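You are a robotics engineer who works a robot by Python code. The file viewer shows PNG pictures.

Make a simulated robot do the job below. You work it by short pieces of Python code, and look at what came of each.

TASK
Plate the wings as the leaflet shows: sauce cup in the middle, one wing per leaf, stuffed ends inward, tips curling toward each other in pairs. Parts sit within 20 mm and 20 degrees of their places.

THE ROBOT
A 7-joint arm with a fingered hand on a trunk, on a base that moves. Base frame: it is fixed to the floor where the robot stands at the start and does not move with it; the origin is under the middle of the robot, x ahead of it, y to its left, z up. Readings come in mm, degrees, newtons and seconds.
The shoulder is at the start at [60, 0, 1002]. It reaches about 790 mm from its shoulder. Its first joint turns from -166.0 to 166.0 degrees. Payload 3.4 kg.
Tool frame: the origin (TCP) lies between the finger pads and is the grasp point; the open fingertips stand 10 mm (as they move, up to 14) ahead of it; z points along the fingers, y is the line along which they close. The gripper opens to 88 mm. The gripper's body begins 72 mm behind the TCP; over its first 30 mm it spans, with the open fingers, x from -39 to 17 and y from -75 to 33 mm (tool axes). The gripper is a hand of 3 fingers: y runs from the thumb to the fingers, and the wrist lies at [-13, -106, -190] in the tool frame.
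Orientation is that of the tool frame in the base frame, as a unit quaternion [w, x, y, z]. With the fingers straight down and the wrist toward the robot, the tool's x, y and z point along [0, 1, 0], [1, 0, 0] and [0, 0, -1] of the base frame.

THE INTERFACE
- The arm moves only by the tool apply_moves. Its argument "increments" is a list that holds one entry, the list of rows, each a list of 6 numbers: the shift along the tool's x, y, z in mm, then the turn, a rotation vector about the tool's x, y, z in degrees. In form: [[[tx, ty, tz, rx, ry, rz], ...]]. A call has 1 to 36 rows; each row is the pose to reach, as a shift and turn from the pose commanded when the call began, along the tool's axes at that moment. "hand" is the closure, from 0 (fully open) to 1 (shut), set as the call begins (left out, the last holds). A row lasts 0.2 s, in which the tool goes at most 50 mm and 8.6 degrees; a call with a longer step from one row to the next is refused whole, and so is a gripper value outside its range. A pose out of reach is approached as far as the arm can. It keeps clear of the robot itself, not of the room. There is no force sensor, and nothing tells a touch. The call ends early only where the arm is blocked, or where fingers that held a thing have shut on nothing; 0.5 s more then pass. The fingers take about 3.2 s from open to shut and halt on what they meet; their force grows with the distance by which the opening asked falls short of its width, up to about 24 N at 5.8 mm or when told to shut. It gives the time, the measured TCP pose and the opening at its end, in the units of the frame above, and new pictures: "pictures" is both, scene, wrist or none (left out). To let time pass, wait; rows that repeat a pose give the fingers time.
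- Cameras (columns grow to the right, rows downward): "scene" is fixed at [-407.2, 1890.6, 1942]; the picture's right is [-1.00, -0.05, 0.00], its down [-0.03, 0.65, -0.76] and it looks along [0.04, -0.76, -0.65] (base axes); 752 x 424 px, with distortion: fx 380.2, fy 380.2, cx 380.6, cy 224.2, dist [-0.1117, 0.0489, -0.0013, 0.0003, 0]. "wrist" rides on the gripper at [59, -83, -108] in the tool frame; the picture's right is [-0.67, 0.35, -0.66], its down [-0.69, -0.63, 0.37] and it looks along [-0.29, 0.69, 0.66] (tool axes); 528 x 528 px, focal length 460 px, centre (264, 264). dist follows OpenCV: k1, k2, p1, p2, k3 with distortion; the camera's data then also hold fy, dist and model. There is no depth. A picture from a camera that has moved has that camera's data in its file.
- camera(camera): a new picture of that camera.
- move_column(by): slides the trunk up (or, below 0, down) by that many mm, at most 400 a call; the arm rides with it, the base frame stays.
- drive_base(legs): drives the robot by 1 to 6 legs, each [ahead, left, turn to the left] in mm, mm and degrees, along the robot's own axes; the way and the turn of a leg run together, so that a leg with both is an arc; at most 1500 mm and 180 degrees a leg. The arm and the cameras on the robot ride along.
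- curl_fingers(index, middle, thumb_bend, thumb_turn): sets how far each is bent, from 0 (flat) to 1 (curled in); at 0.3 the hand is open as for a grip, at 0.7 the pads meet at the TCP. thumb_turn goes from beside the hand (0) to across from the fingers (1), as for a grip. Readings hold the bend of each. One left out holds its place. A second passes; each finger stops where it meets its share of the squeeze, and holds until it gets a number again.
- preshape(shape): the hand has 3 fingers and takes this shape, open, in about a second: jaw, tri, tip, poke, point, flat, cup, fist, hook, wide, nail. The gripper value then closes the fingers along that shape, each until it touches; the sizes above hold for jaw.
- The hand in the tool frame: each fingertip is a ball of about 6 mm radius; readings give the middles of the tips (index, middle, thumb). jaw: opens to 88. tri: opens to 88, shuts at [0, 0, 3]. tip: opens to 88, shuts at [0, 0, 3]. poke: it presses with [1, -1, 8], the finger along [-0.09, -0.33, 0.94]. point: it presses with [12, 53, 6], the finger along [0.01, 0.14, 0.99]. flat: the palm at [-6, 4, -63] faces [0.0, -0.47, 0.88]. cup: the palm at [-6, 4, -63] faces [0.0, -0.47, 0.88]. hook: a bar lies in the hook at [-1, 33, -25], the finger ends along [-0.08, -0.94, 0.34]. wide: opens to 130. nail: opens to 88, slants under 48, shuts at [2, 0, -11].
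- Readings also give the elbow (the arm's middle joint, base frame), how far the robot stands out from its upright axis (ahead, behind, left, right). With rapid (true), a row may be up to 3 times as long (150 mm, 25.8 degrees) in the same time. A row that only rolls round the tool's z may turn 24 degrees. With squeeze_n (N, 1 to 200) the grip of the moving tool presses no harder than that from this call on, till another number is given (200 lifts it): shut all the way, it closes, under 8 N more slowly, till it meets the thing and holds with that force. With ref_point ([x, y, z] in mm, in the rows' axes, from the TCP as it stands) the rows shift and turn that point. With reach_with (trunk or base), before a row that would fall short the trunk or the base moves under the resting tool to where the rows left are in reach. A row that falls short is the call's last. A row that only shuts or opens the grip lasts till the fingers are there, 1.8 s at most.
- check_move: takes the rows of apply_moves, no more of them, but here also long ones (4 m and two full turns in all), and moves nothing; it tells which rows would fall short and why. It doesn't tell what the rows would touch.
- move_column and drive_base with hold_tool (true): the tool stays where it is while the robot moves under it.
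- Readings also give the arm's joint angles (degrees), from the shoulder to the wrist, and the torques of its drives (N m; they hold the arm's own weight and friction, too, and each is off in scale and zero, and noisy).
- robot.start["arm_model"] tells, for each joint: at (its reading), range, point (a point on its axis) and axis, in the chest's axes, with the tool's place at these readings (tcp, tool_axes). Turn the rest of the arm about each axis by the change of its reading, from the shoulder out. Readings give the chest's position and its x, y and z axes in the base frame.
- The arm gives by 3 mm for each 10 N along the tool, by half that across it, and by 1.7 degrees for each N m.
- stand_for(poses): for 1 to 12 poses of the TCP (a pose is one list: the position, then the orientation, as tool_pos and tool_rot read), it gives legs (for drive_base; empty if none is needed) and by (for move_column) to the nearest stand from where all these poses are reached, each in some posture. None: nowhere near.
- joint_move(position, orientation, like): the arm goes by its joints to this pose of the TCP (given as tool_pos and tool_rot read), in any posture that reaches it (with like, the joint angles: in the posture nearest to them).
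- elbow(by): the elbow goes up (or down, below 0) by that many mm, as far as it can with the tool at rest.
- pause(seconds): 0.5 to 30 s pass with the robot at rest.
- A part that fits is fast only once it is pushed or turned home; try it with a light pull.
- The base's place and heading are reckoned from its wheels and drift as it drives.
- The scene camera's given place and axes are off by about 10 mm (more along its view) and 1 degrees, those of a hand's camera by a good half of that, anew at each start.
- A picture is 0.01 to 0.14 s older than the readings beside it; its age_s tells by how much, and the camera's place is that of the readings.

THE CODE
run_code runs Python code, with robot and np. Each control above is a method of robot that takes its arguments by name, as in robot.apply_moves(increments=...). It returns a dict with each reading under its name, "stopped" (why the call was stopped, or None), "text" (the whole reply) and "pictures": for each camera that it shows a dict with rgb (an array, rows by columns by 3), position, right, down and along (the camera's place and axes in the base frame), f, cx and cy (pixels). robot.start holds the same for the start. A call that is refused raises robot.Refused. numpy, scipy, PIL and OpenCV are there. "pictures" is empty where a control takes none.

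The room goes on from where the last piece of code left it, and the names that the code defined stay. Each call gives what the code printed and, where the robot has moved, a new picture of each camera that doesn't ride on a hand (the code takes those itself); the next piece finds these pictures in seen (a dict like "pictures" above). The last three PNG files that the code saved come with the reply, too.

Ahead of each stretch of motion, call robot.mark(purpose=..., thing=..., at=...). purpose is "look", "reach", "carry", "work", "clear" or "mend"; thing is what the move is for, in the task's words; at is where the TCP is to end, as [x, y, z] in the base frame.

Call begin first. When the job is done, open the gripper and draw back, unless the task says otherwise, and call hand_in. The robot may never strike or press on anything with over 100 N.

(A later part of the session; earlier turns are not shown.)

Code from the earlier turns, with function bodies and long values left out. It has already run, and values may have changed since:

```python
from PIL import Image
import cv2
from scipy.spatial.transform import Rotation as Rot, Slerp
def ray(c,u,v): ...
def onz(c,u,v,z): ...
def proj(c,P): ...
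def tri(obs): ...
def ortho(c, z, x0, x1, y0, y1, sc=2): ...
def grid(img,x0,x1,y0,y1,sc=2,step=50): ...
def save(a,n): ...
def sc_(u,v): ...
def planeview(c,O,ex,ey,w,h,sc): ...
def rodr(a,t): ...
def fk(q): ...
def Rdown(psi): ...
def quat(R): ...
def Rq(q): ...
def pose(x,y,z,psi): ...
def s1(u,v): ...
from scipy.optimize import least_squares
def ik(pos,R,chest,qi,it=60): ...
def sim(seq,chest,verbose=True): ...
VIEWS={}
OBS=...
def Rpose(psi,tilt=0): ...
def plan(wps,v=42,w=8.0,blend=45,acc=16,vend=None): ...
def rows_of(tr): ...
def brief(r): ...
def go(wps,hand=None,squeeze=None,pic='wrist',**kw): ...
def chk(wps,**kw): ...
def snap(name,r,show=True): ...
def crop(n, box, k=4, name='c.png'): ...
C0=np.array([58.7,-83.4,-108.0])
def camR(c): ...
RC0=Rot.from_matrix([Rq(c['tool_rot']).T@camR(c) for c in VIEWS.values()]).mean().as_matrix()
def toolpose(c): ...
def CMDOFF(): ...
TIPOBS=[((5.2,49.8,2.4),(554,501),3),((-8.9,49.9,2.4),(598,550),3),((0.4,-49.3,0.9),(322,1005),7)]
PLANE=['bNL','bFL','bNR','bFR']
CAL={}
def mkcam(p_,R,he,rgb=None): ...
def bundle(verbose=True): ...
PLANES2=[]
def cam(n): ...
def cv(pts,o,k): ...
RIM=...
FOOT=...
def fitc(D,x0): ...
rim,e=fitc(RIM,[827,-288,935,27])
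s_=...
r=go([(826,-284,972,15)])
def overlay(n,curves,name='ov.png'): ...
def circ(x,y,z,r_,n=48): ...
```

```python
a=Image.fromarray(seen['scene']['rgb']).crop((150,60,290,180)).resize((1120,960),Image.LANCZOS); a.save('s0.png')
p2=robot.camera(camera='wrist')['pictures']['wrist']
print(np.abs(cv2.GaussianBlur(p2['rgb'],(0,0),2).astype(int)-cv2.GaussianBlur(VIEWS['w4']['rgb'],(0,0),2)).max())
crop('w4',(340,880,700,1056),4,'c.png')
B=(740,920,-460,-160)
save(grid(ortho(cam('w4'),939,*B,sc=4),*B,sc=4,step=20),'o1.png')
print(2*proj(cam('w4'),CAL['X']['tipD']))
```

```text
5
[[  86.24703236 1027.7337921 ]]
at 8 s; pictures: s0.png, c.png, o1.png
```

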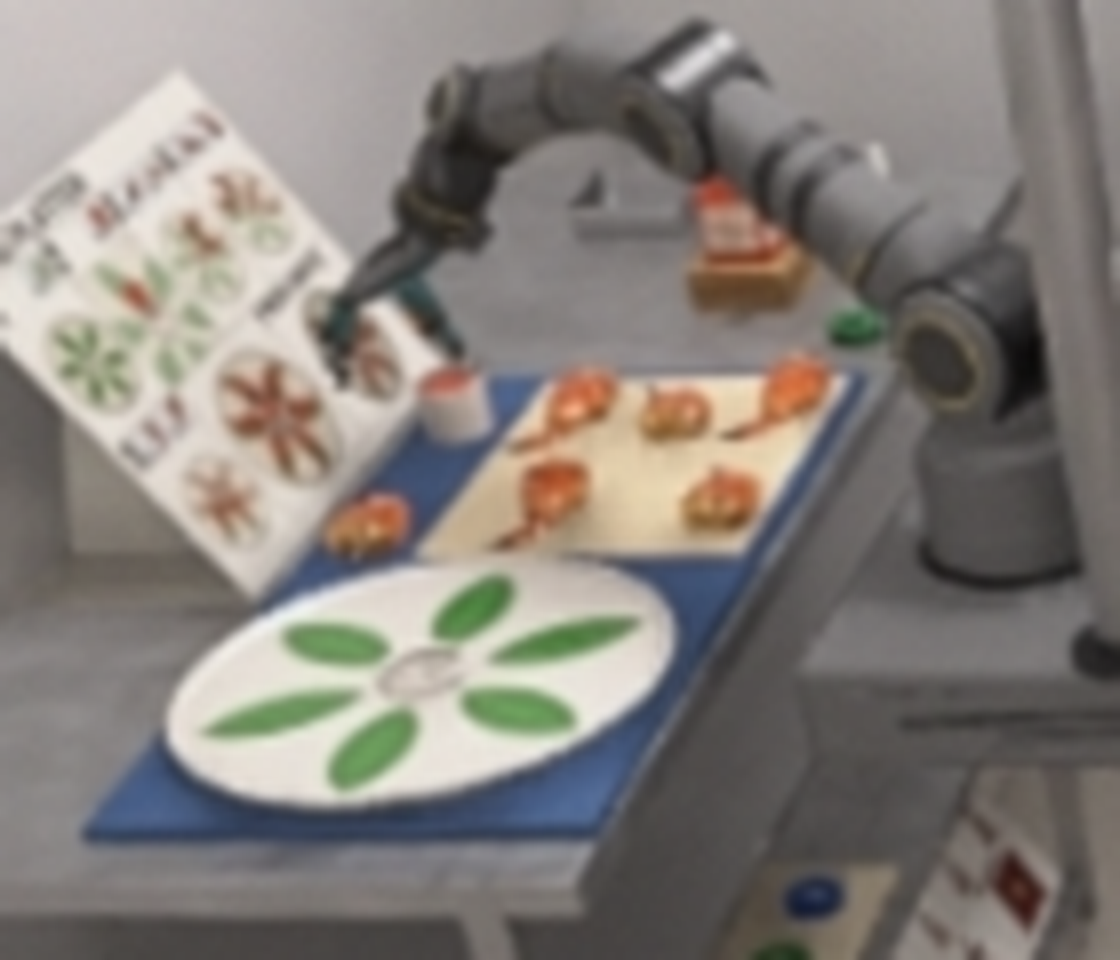

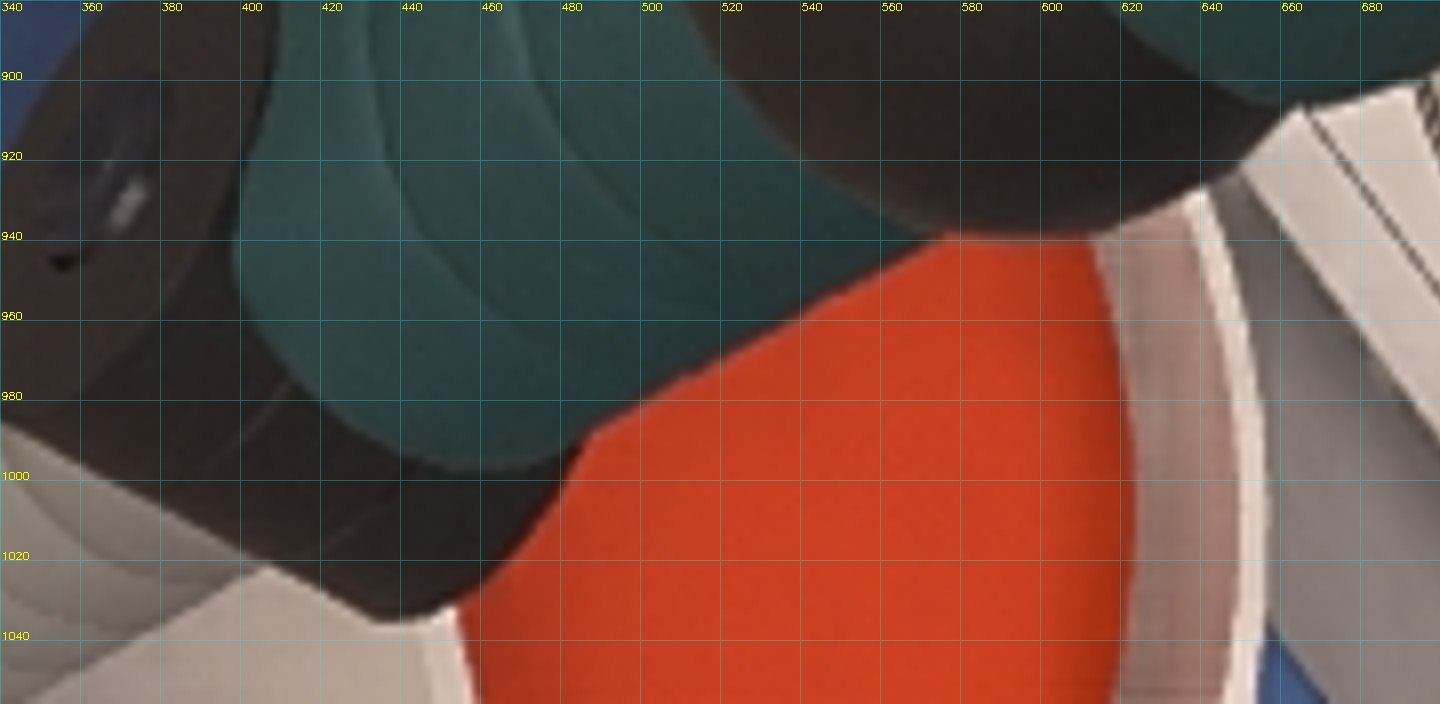

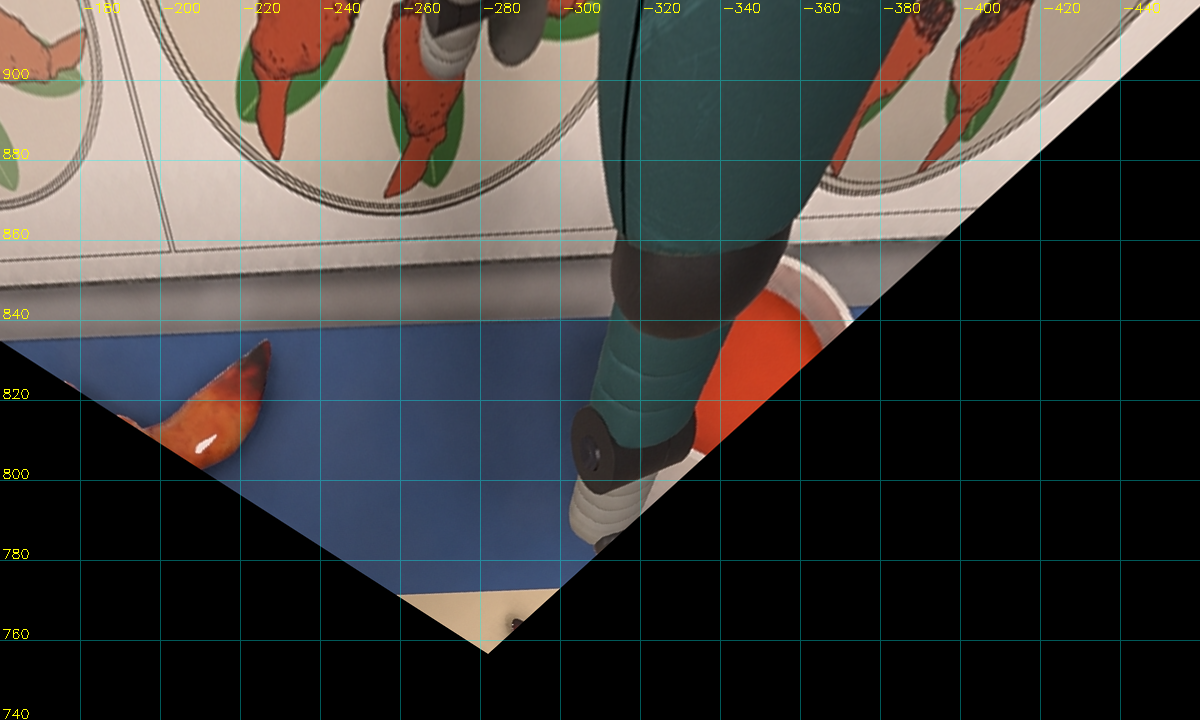

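```python
OBS['tipC']['w4']=(221,464); OBS['tipD']['w4']=(90,1035); OBS['lfT1']['w4']=(236,325); OBS['lfcup']['w4']=(871,867)
bundle(False)
pts=cv([(1197,200),(1235,330),(1254,500),(1240,690),(438,625),(457,695)],(340,880),4)
s_=least_squares(lambda x:[np.linalg.norm(onz(cam('w4'),u/2,v/2,939)[:2]-x)-26.7 for u,v in pts],[829,-347]); print(s_.x,s_.fun)
cx_,cy_=s_.x
robot.mark(purpose='reach',thing='sauce cup',at=[float(cx_),float(cy_),919])
r=go([(cx_-1,cy_+2,966,-5)],hand=0.1); c=snap('w5',r,False)
overlay('w5',[circ(cx_,cy_,939,26.7),circ(cx_,cy_,895,25.5),CAL['X']['tipC'],CAL['X']['tipD'],CAL['X']['lfT2']])
```

```text
he [-0.86  0.93 -5.74 -0.22 -0.02 -0.43] sd [0.87 1.05 1.29 0.17 0.17 0.35] odo [-0.88  0.96  0.13] zb 891.6 2.6 rms 0.4363151090909491
[ 829.66110408 -347.07959999] [0.28481901 0.2255706  0.09623445 0.0505699  0.47579311 0.15919065]
t 9.6 stopped None pos [830.9, -346.3, 965.2] cmd [ 828.7 -345.1  966. ] psi -5.0 roterr [0.25 0.23 0.06] width 80.2 
  q [21.1, 57.3, -24.4, 53.5, 51.1, 46.0, -52.1] tips [[5.1, 45.6, 3.6], [-8.6, 46.7, 2.9], [-0.2, -46.0, 2.7]] chest [212.1, -60.7, 1102.4]
at 10 s; pictures: scene, ov.png
```

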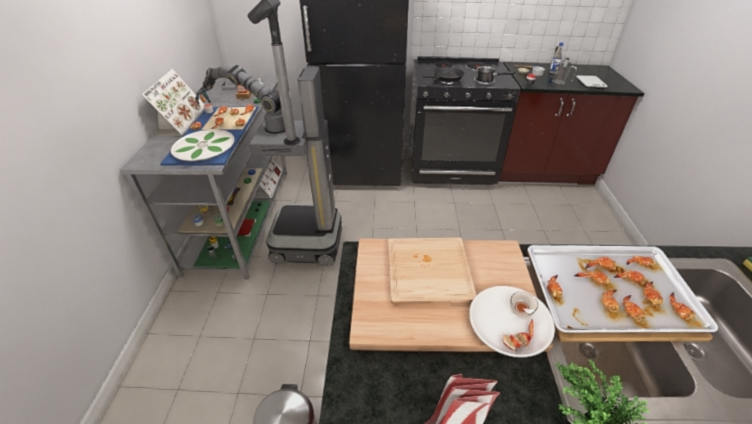

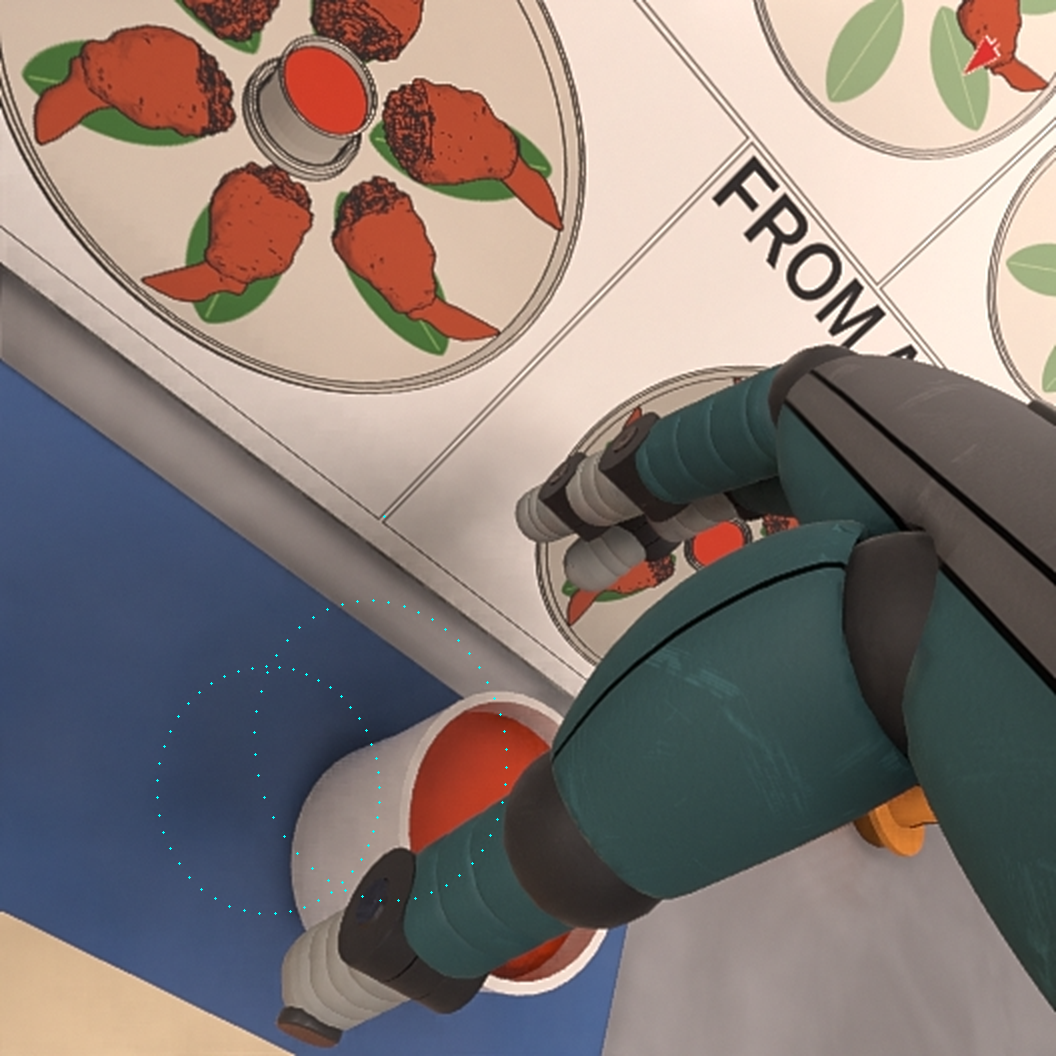

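```python
import time
crop('w5',(270,670,630,1030),3,'c.png')
time.sleep(1.5)
r2=robot.camera(camera='wrist'); p2=r2['pictures']['wrist']; print({k:v for k,v in r2.items() if k!='pictures'})
print(np.abs(cv2.GaussianBlur(p2['rgb'],(0,0),2).astype(int)-cv2.GaussianBlur(VIEWS['w5']['rgb'],(0,0),2)).max())
B=(740,920,-480,-280)
c=dict(cam('w5')); c['rgb']=p2['rgb']
save(grid(ortho(c,939,*B,sc=4),*B,sc=4,step=20),'o1.png')
Image.fromarray(robot.camera(camera='scene')['pictures']['scene']['rgb']).crop((150,60,290,180)).resize((1120,960),Image.LANCZOS).save('s0.png')
```

```text
{'stopped': None, 'text': 'taken', 'taken': ''}
4
at 10 s; pictures: c.png, o1.png, s0.png
```

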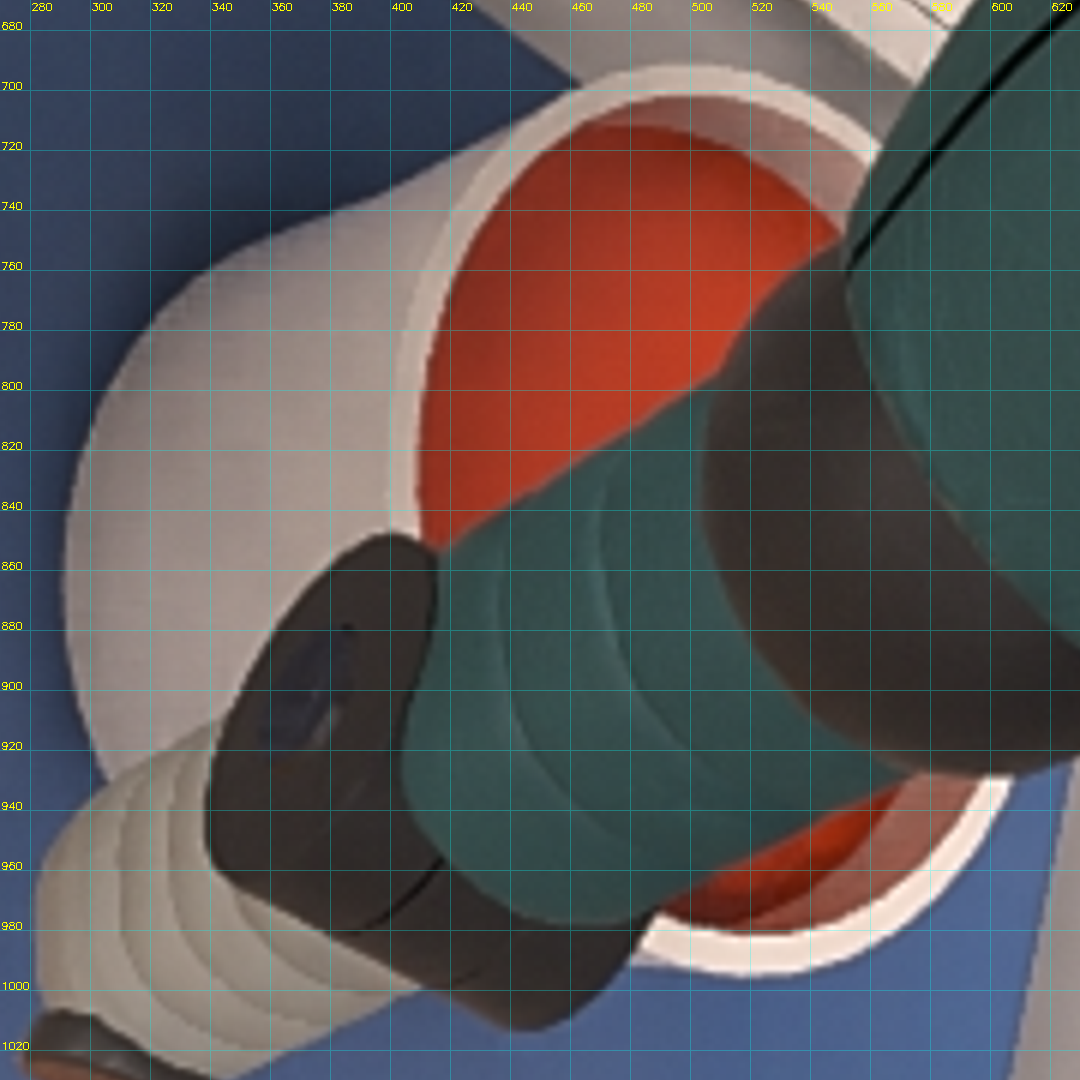

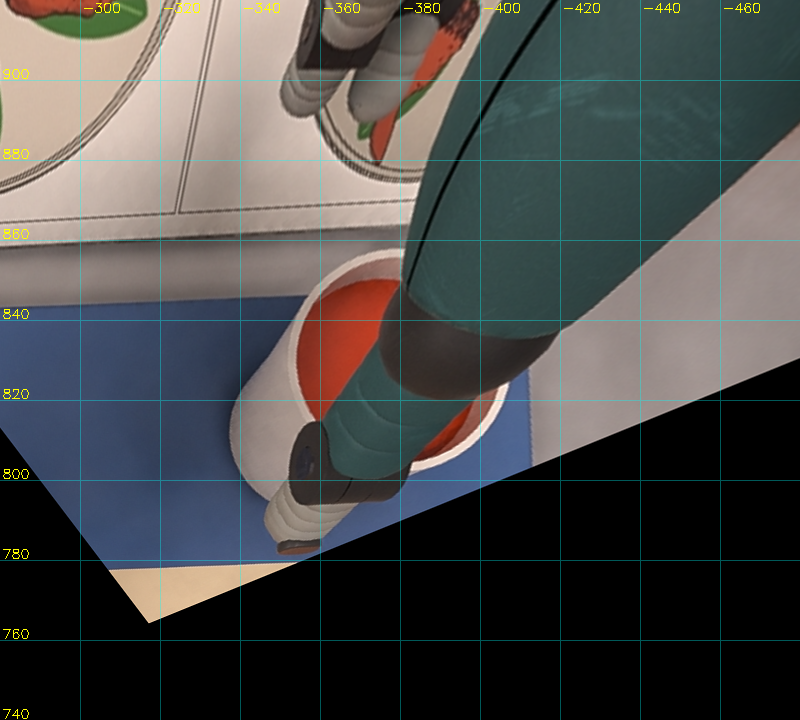

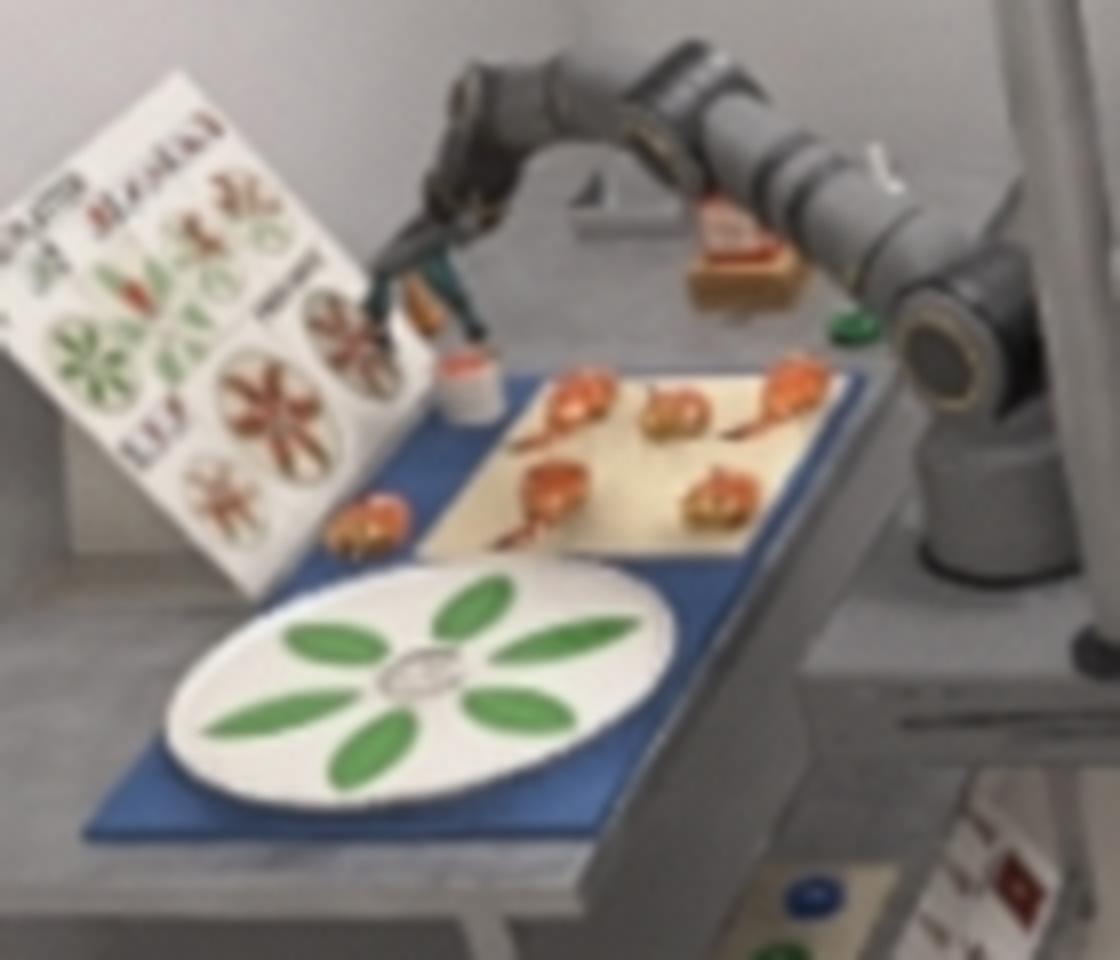

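```python
pts=cv([(680,80),(865,148),(540,135),(440,270),(403,480),(660,938),(760,953),(900,905),(990,790)],(270,670),3)
rim,e=fitc({'w5':pts},[830,-379,939,27]); print(rim,e)
s_=least_squares(lambda x:[np.linalg.norm(onz(cam('w5'),u/2,v/2,x[2])[:2]-x[:2])-26.7 for u,v in pts],[829,-377,939]); print(s_.x,s_.fun,CMDOFF())
cx_,cy_=s_.x[:2]
robot.mark(purpose='reach',thing='sauce cup',at=[float(cx_),float(cy_),919])
chk([(cx_-1,cy_+2,957,-12),(cx_-1,cy_+2,920,-12)])
r=go([(cx_-1,cy_+2,958,-12)]); c=snap('w6',r,False)
overlay('w6',[circ(cx_,cy_,939,26.7),circ(cx_,cy_,895,25.5),CAL['X']['tipC'],CAL['X']['tipD'],CAL['X']['lfT2']])
```

```text
[ 753.1 -282.4 1079.4    0. ] 0.0
[ 829.8834434  -379.5242533   939.22286692] [-0.00552261  0.04146793 -0.06400971  0.06589008 -0.04408105  0.10681575
 -0.11014499  0.05925938 -0.05124072] [ 1.17659064 -1.29325015 -0.68810561]
5 every row is in reach
fingertips at the last pose, as now bent (base frame): [[877.0, -384.0, 917.0], [874.0, -398.0, 917.0], [786.0, -370.0, 917.0]]
t 10.8 stopped None pos [831.3, -380.0, 957.1] cmd [ 828.9 -377.5  958. ] psi -12.0 roterr [-0.03 -0.32 -0.02] width 80.2 
  q [23.1, 61.8, -26.8, 47.4, 50.4, 45.0, -44.6] tips [[5.1, 45.6, 3.6], [-8.6, 46.7, 2.9], [-0.2, -46.0, 2.7]] chest [212.1, -60.7, 1102.4]
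at 11 s; pictures: scene, ov.png
```

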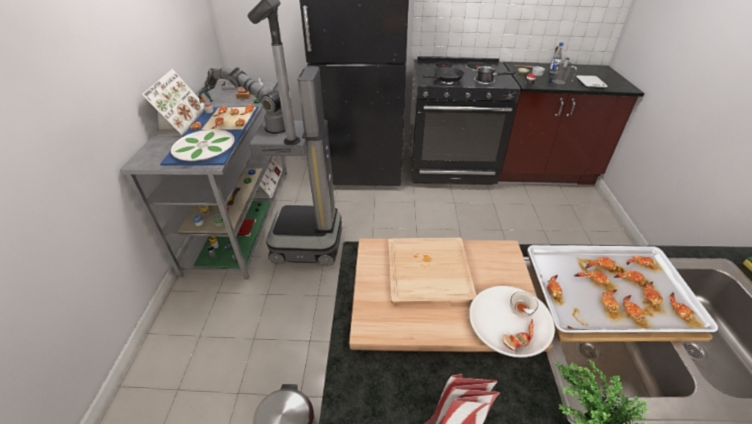

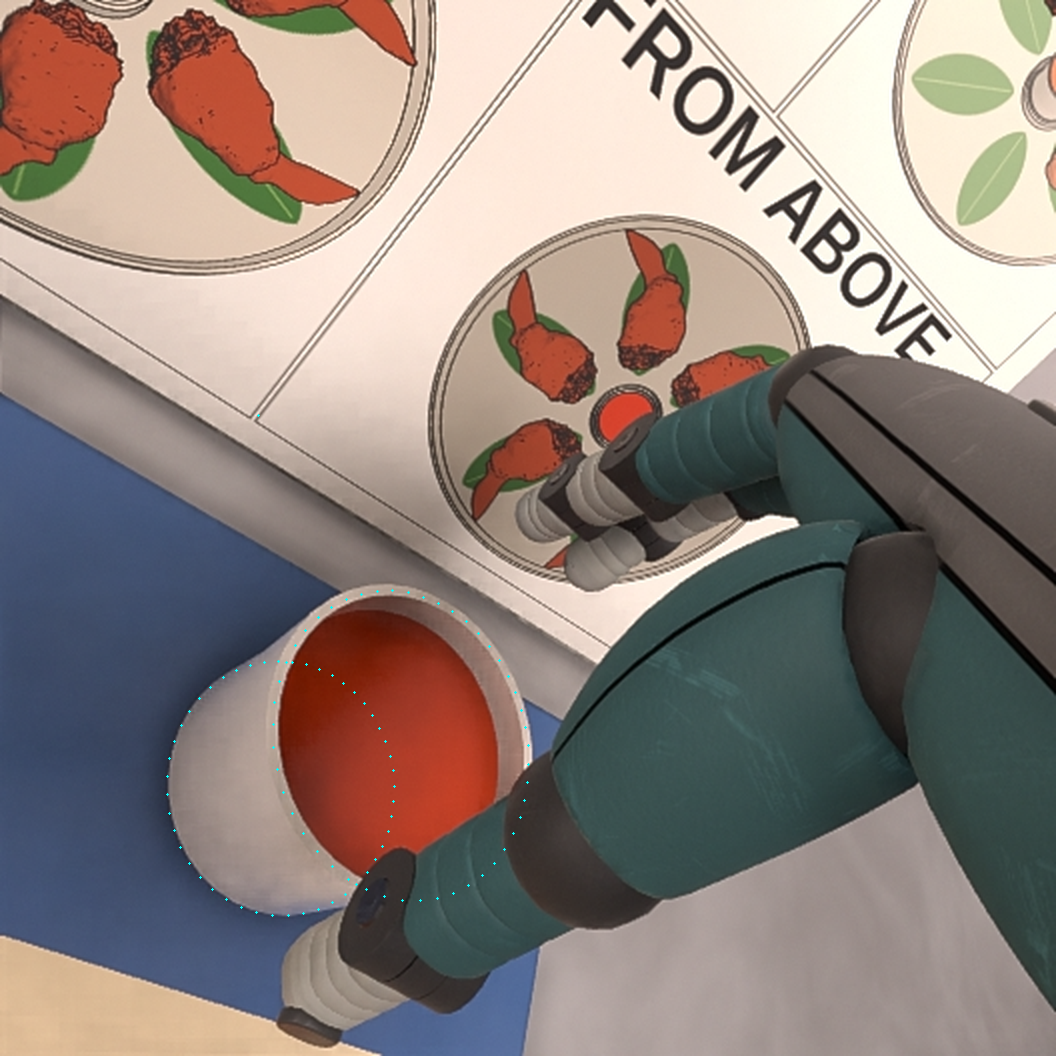

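```python
def grip(h,squeeze=None,n=1,pic='wrist'):
    a=dict(increments=[[[0,0,0,0,0,0]]*n],hand=h,pictures=pic)
    if squeeze is not None: a['squeeze_n']=squeeze
    r=robot.apply_moves(**a); brief(r); return r
r=go([(cx_-1.5,cy_+3,924,-12)],pic='none')
r=grip(1,12); c=snap('w7',r,False)
overlay('w7',[circ(cx_,cy_,939,26.7),circ(cx_,cy_,895,25.5)])
```

```text
t 11.8 stopped None pos [830.8, -377.7, 921.9] cmd [ 828.4 -376.5  924. ] psi -12.0 roterr [ 0.06 -0.25 -0.02] width 80.2 
  q [23.5, 63.8, -24.4, 49.9, 51.7, 40.6, -47.8] tips [[5.1, 45.6, 3.6], [-8.6, 46.7, 2.9], [-0.2, -46.0, 2.7]] chest [212.1, -60.7, 1102.4]
t 13.9 stopped None pos [830.8, -377.6, 921.6] cmd [ 828.4 -376.5  924. ] psi -12.0 roterr [ 0.06 -0.25 -0.02] width 46.4 
  q [23.5, 63.8, -24.4, 49.9, 51.8, 40.6, -47.9] tips [[5.6, 29.3, 3.4], [-8.6, 28.6, 2.6], [0.1, -31.0, 3.2]] chest [212.1, -60.7, 1102.4]
at 14 s; pictures: scene, ov.png
```

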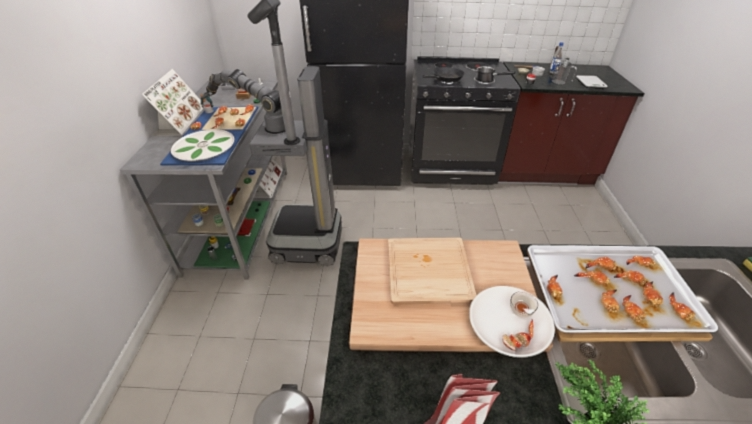

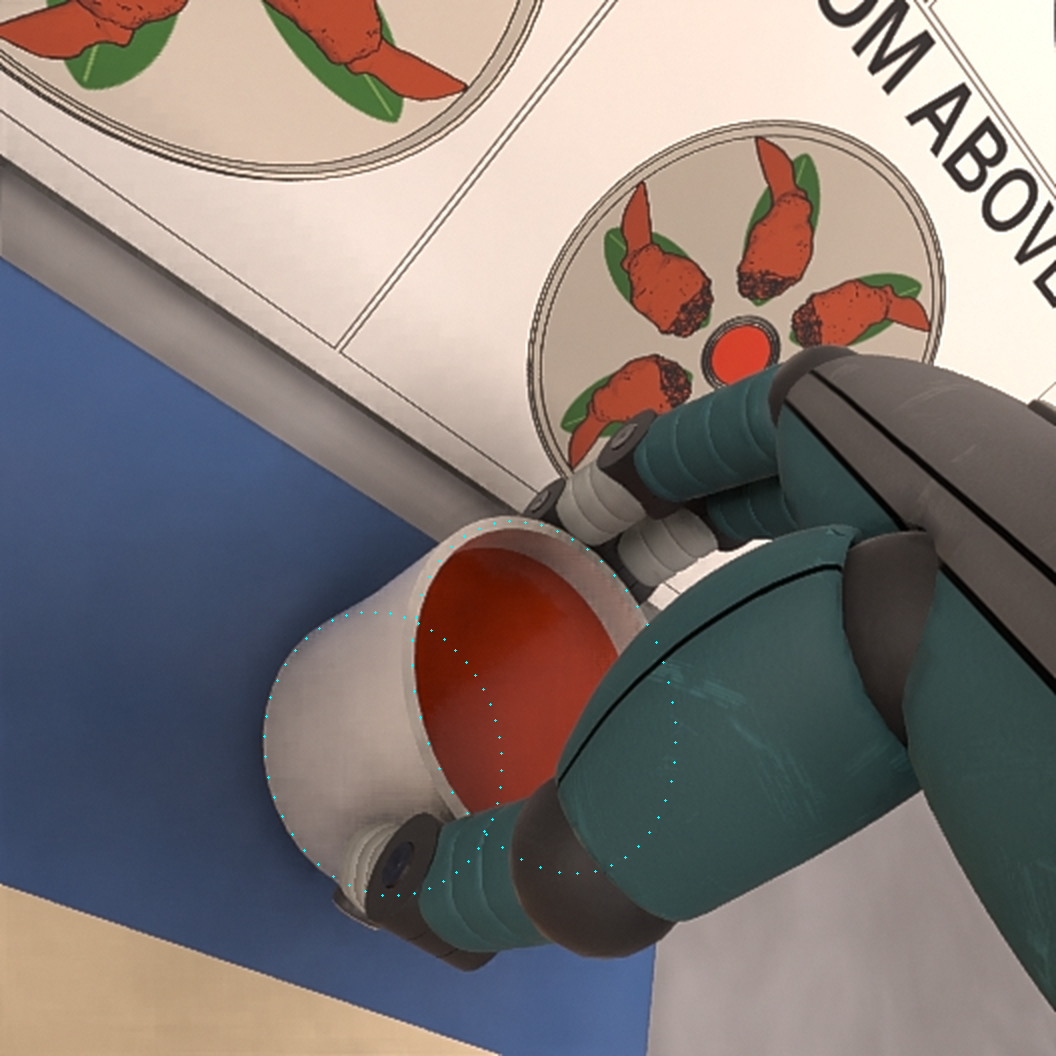

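```python
p7,R7=toolpose(VIEWS['w7']); cupT=R7.T@(np.array([cx_,cy_,939.3])-p7); print(cupT)
wp=[(822,-372,1010,-12),(665,-15,1020,35)]
chk(wp)
robot.mark(purpose='carry',thing='sauce cup',at=[690,70,930])
r=go(wp,v=32,acc=8,blend=55); c=snap('w8',r,False)
def intool(n,P_): c=cam(n); return c['p']+np.atleast_2d(P_)@c['R'].T
overlay('w8',[intool('w8',circ(*cupT,26.7)),intool('w8',circ(cupT[0],cupT[1],cupT[2]+44.3,25.5))])
B=(520,900,-130,270)
save(grid(ortho(cam('w8'),900,*B,sc=2.5),*B,sc=2.5),'o1.png')
```

```text
[ -1.84053782   0.52543401 -16.47977983]
14 every row is in reach
fingertips at the last pose, as now bent (base frame): [[688.0, 4.0, 1017.0], [696.0, -7.0, 1017.0], [642.0, -34.0, 1017.0]]
t 18.8 stopped None pos [667.6, -16.8, 1019.8] cmd [ 665.  -15. 1020.] psi 35.0 roterr [ 0.31 -0.16 -0.18] width 45.5 
  q [-3.5, 2.4, -9.0, 122.9, 46.2, 33.5, -74.8] tips [[5.0, 27.4, 4.1], [-10.0, 27.8, 3.5], [0.1, -31.0, 3.2]] chest [210.3, -59.3, 1101.4]
at 19 s; pictures: scene, ov.png, o1.png
```

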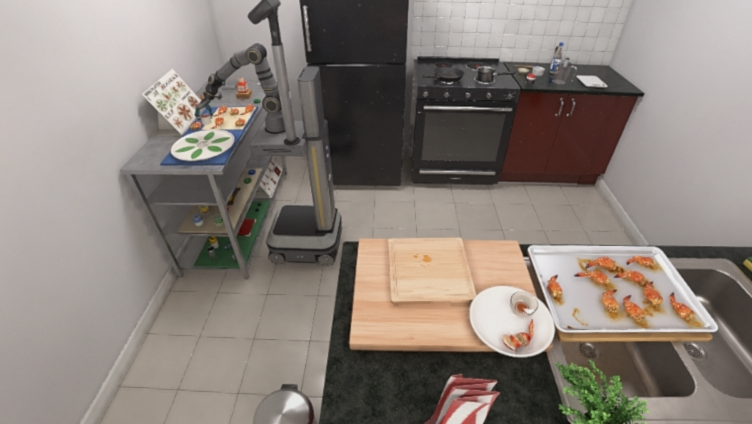

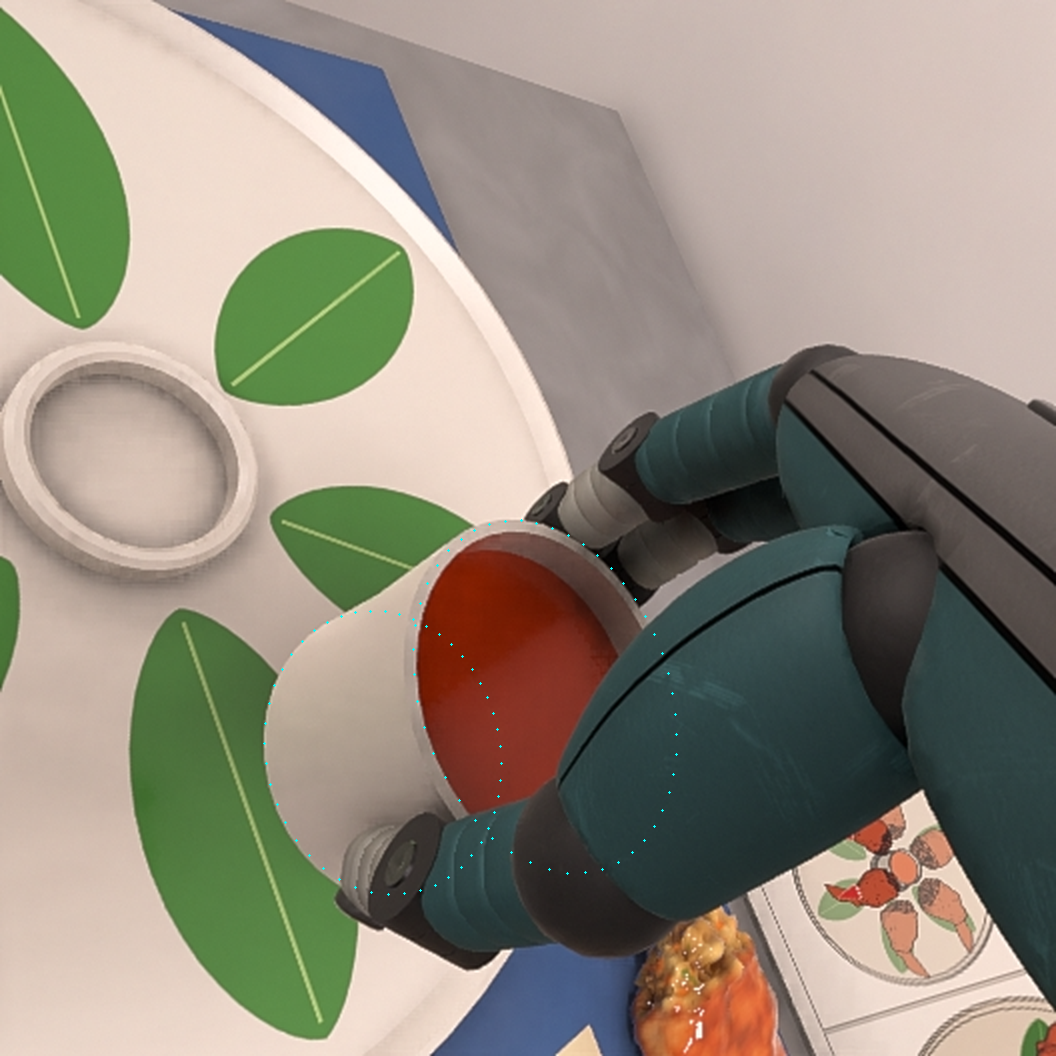

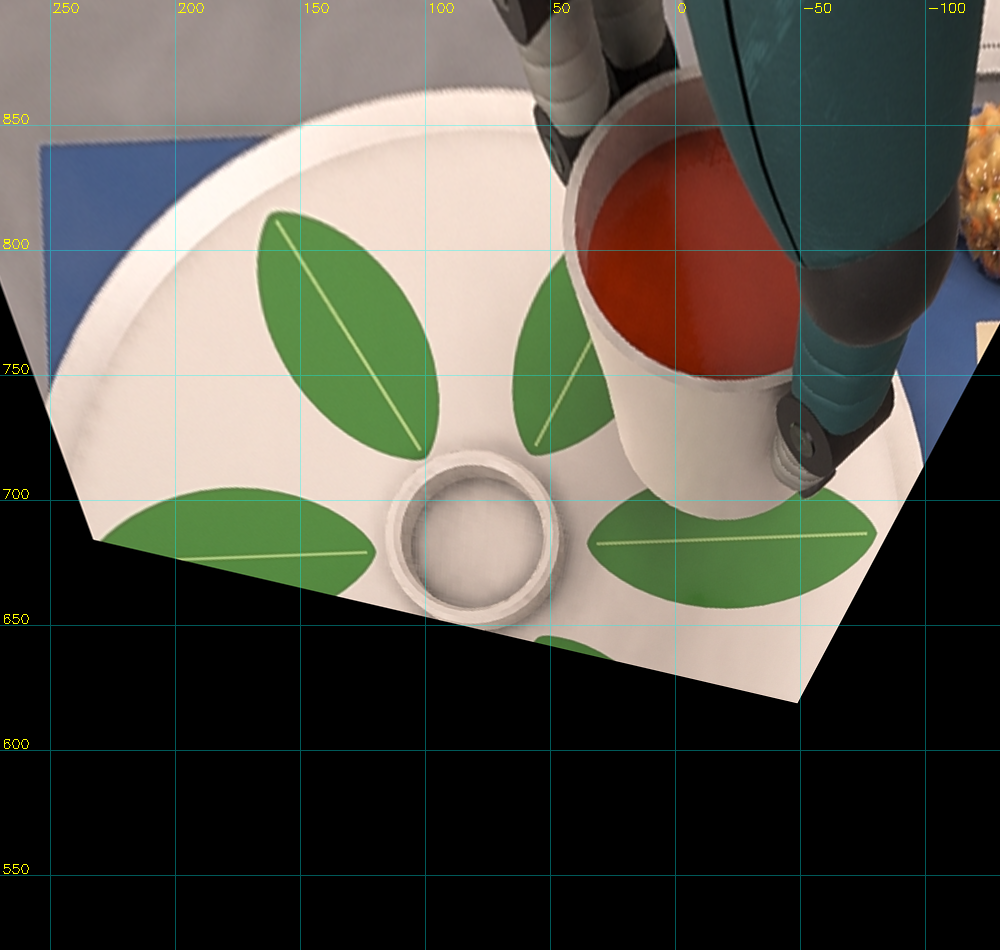

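```python
crop('w1',(20,0,220,180),5,'c.png'); crop('w0',(200,0,300,80),5,'c2.png')
OBS['lfT2']['w5']=(382,520); OBS['lfT2']['w6']=(255,420); OBS['lfT2']['w7']=(339,350)
OBS['lfcup']['w7']=(741,353)
OBS['lfT3']={'w5':(748,139),'w2':(508,258)}
OBS['lfT1']['w8']=(824,1031); OBS['bFL']['w8']=(590,1024)
OBS['v0i']={'w8':(184,623),'w1':(51,22)}
OBS['v0o']={'w8':(321,1022),'w1':(183,154),'w0':(251,53)}
OBS['v1i']={'w8':(282,521.5)}; OBS['v2i']={'w8':(233,385)}; OBS['v2o']={'w8':(399,252)}; OBS['v3i']={'w8':(78.5,317.5)}
PLANES2=[['v0i','v0o','v1i','v2i','v2o','v3i']]
bundle()
```

```text
he [-0.79  0.9  -5.85 -0.23 -0.03 -0.52] sd [0.65 0.89 1.   0.11 0.11 0.13] odo [-0.86  0.39  0.15] zb 893.3 1.8 rms 0.4254702114924265
[[ 0.07 -0.19  0.18 -0.01  0.02 -0.02]
 [-0.09  0.2   0.2   0.02 -0.03  0.03]
 [-0.08  0.15 -0.38 -0.    0.03  0.01]
 [-0.08 -0.23  0.07 -0.03 -0.   -0.01]
 [-0.24  0.46 -0.24  0.02  0.    0.01]
 [ 0.02 -0.11 -0.09  0.   -0.   -0.  ]
 [ 0.28 -0.05  0.23  0.   -0.01 -0.  ]
 [ 0.   -0.07  0.05  0.   -0.   -0.  ]
 [ 0.12 -0.15 -0.04 -0.   -0.01 -0.  ]]
bNL [ 517.8 -133.8  893.3] [0.2, 0.2]
bFL [ 777.3 -123.3  893.3] [2.0, 0.1, 0.9, 1.2]
bNR [ 531.8 -454.1  893.2] [0.7, 0.1, 0.3]
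matFR [ 868.7 -449.5  901.1] [2.5, 0.5, 1.9]
lfTR [1057.4 -486.7 1146. ] [0.7, 0.9, 0.3]
tipA [ 589.1 -268.4  897.6] [0.0, 0.0]
tipB [ 724.1 -126.3  895.3] [0.2, 0.2]
tipC [ 864.9 -219.6  896.5] [1.2, 0.9, 0.8, 0.5, 1.0]
tipD [ 774.2 -297.5  899.5] [0.5, 0.6, 0.4, 0.1, 0.2]
tipE [ 693.2 -413.7  903.2] [0.5, 0.4]
tipF [ 601.3 -319.7  898.9] [0.1, 0.3, 0.2]
lfcup [ 936.3 -410.   941.6] [0.4, 0.5, 0.6, 0.2, 0.2]
lfBL [889.  -77.2 883.7] [5.2, 0.7, 1.3]
lfT1 [ 897.3 -187.3  891.8] [1.4, 2.8, 0.5, 0.8, 1.0, 0.6]
lfT2 [ 906.  -338.6  891.1] [0.7, 1.7, 2.1, 1.4, 0.1, 0.2, 0.1]
bFR [ 789.9 -442.5  893.3] [0.0]
lfT3 [ 955.6 -330.4 1008.7] [0.2, 0.5]
v0i [681.6  30.5 902.5] [0.2, 0.5]
v0o [685.8 -76.3 902.4] [0.4, 0.6, 0.8]
v1i [720.2  54.9 902.4] [0.0]
v2i [718.7 100.5 902.4] [0.0]
v2o [808.8 157.5 902.4] [0.0]
v3i [677.9 121.7 902.4] [0.0]
at 19 s; pictures: c.png, c2.png
```

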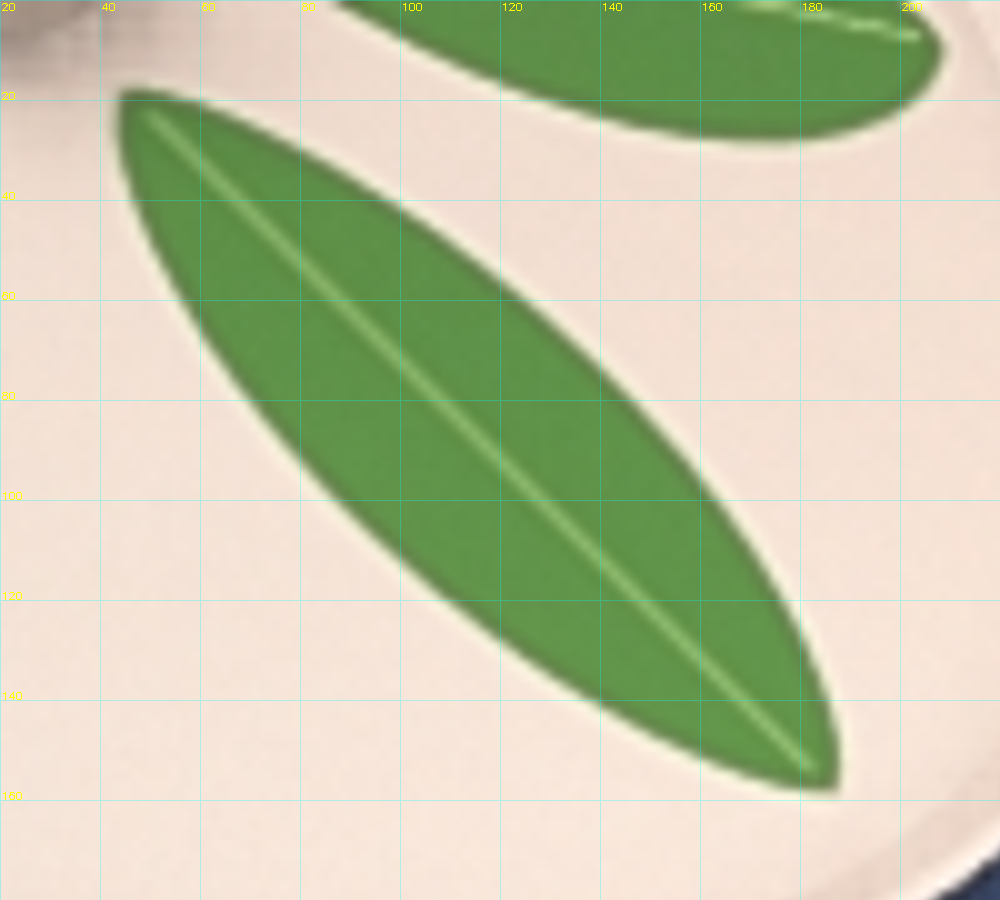

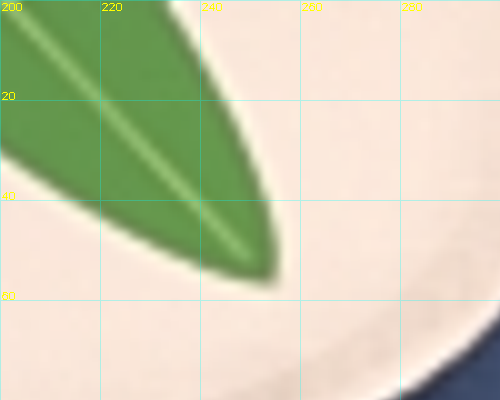

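```python
OBS['v0i']['w1']=(49.5,22.5); OBS['v0o']['w0']=(250,52); OBS['v1o']={'w1':(203.5,7)}; PLANES2[0].append('v1o')
PC=(CAL['X']['v0i']+CAL['X']['v3i'])/2
t=PC[:2]-(Rdown(35)@cupT)[:2]-CMDOFF()[:2]; print(t,CMDOFF())
robot.mark(purpose='carry',thing='sauce cup',at=[679,77,929])
r=go([(t[0],t[1],952,35)],v=30,acc=8); c=snap('w9',r,False)
overlay('w9',[intool('w9',circ(*cupT,26.7)),intool('w9',circ(cupT[0],cupT[1],cupT[2]+44.3,25.5)),circ(*PC,28)]+[CAL['X'][k] for k in ['v0i','v1i','v2i','v3i','v2o']])
```

```text
[676.74026278  78.77498734] [ 1.51719607 -1.49019392 -0.73957712]
t 20.7 stopped None pos [679.6, 76.6, 952.4] cmd [676.7  78.8 952. ] psi 35.0 roterr [ 0.1  -0.05 -0.03] width 45.5 
  q [-14.0, 14.7, -3.3, 122.4, 61.8, 17.0, -79.6] tips [[5.0, 27.4, 4.1], [-10.0, 27.8, 3.5], [0.1, -31.0, 3.2]] chest [210.0, -60.5, 1102.5]
at 21 s; pictures: scene, ov.png
```

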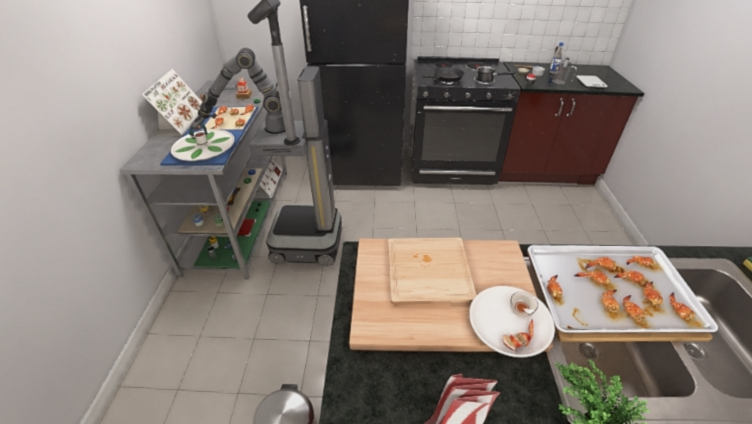

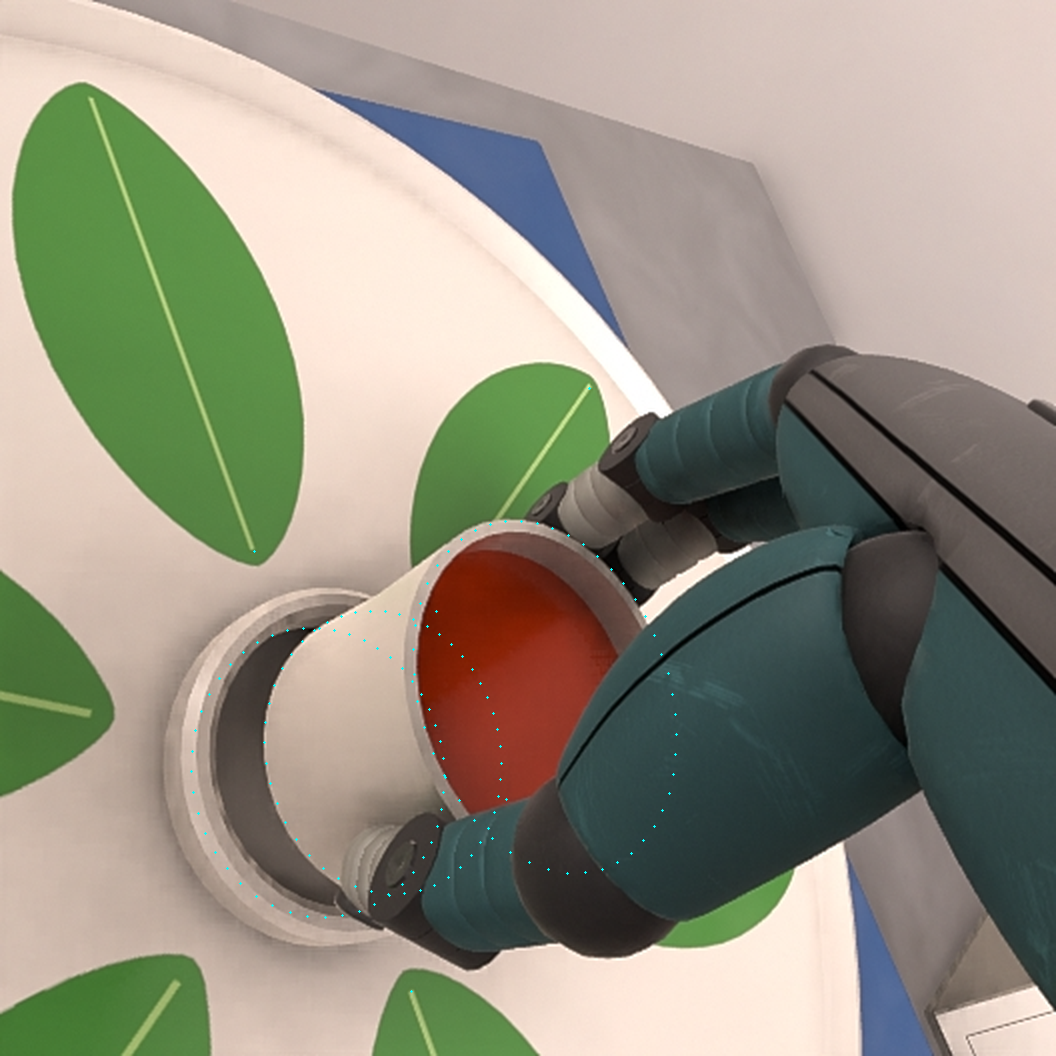

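```python
OBS['v0i']['w9']=(411,990); OBS['v3i']['w9']=(253,550); OBS['v2o']['w9']=(590.5,384); OBS['v3o']={'w9':(91,97)}
OBS['v4i']={'w9':(91,713)}; OBS['v5i']={'w9':(179,982)}; OBS['matFL']={'w8':(383,68),'w9':(540,142)}; OBS['tabFL']={'w8':(619,111),'w9':(754,163)}
OBS['lfBL']['w9']=(935,1016); del OBS['lfBL']['w1']
PLANES2[0]+=['v3o','v4i','v5i']
bundle()
X=CAL['X']; PC=np.mean([X['v%di'%i] for i in range(6)],0); print(PC)
for i in range(4): d=X['v%do'%i]-PC; print(np.degrees(np.arctan2(d[1],d[0])),np.linalg.norm(d))
print('cup foot',intool('w9',cupT+[0,0,45]))
```

```text
he [-0.79  0.96 -5.83 -0.24 -0.03 -0.48] sd [0.65 0.88 0.99 0.11 0.11 0.1 ] odo [-0.66  0.54  0.15] zb 893.1 1.7 rms 0.3499019050492919
[[ 0.08 -0.23  0.09 -0.02  0.02 -0.02]
 [-0.1   0.24  0.25  0.01 -0.02  0.02]
 [-0.02  0.15 -0.41  0.    0.02  0.01]
 [-0.06 -0.25  0.09 -0.01 -0.   -0.01]
 [-0.2   0.43 -0.22  0.02  0.    0.  ]
 [ 0.02 -0.11 -0.09  0.   -0.   -0.  ]
 [ 0.26 -0.06  0.22  0.   -0.01 -0.  ]
 [-0.01 -0.06  0.02  0.   -0.   -0.  ]
 [-0.12  0.05  0.24  0.01 -0.03  0.02]
 [ 0.15 -0.14 -0.2  -0.02  0.02 -0.02]]
bNL [ 518.2 -133.7  893.1] [0.1, 0.2]
bFL [ 777.6 -123.2  893.2] [1.9, 0.2, 0.9, 1.0]
bNR [ 531.8 -454.   893.1] [0.6, 0.1, 0.3]
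matFR [ 868.7 -449.6  901. ] [2.5, 0.5, 1.9]
lfTR [1057.6 -487.  1145.9] [0.7, 0.9, 0.3]
tipA [ 589.3 -268.3  897.6] [0.1, 0.1]
tipB [ 724.4 -126.3  895.3] [0.1, 0.1]
tipC [ 865.1 -219.7  896.5] [1.3, 0.9, 0.8, 0.4, 1.0]
tipD [ 774.3 -297.5  899.5] [0.5, 0.6, 0.5, 0.1, 0.2]
tipE [ 693.3 -413.7  903.1] [0.5, 0.4]
tipF [ 601.4 -319.6  898.9] [0.1, 0.3, 0.2]
lfcup [ 936.4 -410.2  941.6] [0.4, 0.6, 0.6, 0.2, 0.2]
lfBL [888.1 -77.9 885.4] [0.4, 0.4, 0.2]
lfT1 [ 897.6 -187.3  891.7] [1.4, 2.7, 0.5, 0.8, 1.0, 0.6]
lfT2 [ 906.2 -338.6  891. ] [0.7, 1.7, 2.1, 1.4, 0.1, 0.2, 0.1]
bFR [ 790.  -442.6  893.1] [0.0]
lfT3 [ 955.7 -330.5 1008.7] [0.2, 0.6]
v0i [681.5  30.8 902.5] [0.1, 0.5, 0.1]
v0o [685.7 -76.1 902.6] [0.4, 0.9, 0.2]
v1i [720.2  55.2 902.6] [0.0]
v2i [718.7 100.9 902.6] [0.0]
v2o [809.3 158.4 902.6] [0.8, 0.6]
v3i [677.7 121.9 902.6] [0.6, 0.4]
v1o [814.    5.5 902.6] [0.0]
v3o [673.3 229.3 902.6] [0.0]
v4i [639.   97.9 902.6] [0.0]
v5i [641.   51.8 902.6] [0.0]
matFL [853.3 265.7 890.8] [0.1, 0.1]
tabFL [1081.6  312.9  874.7] [0.3, 0.3]
[679.67618864  76.4146926  902.56830262]
-87.73313873587631 152.61024356338444
-27.83844394064991 151.91742418700167
32.299087722327045 153.34527520383415
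92.38177106114547 152.99997647181974
cup foot [[680.41676425  75.29796282 922.92997648]]
at 21 s; pictures: none, as the robot has not moved
```

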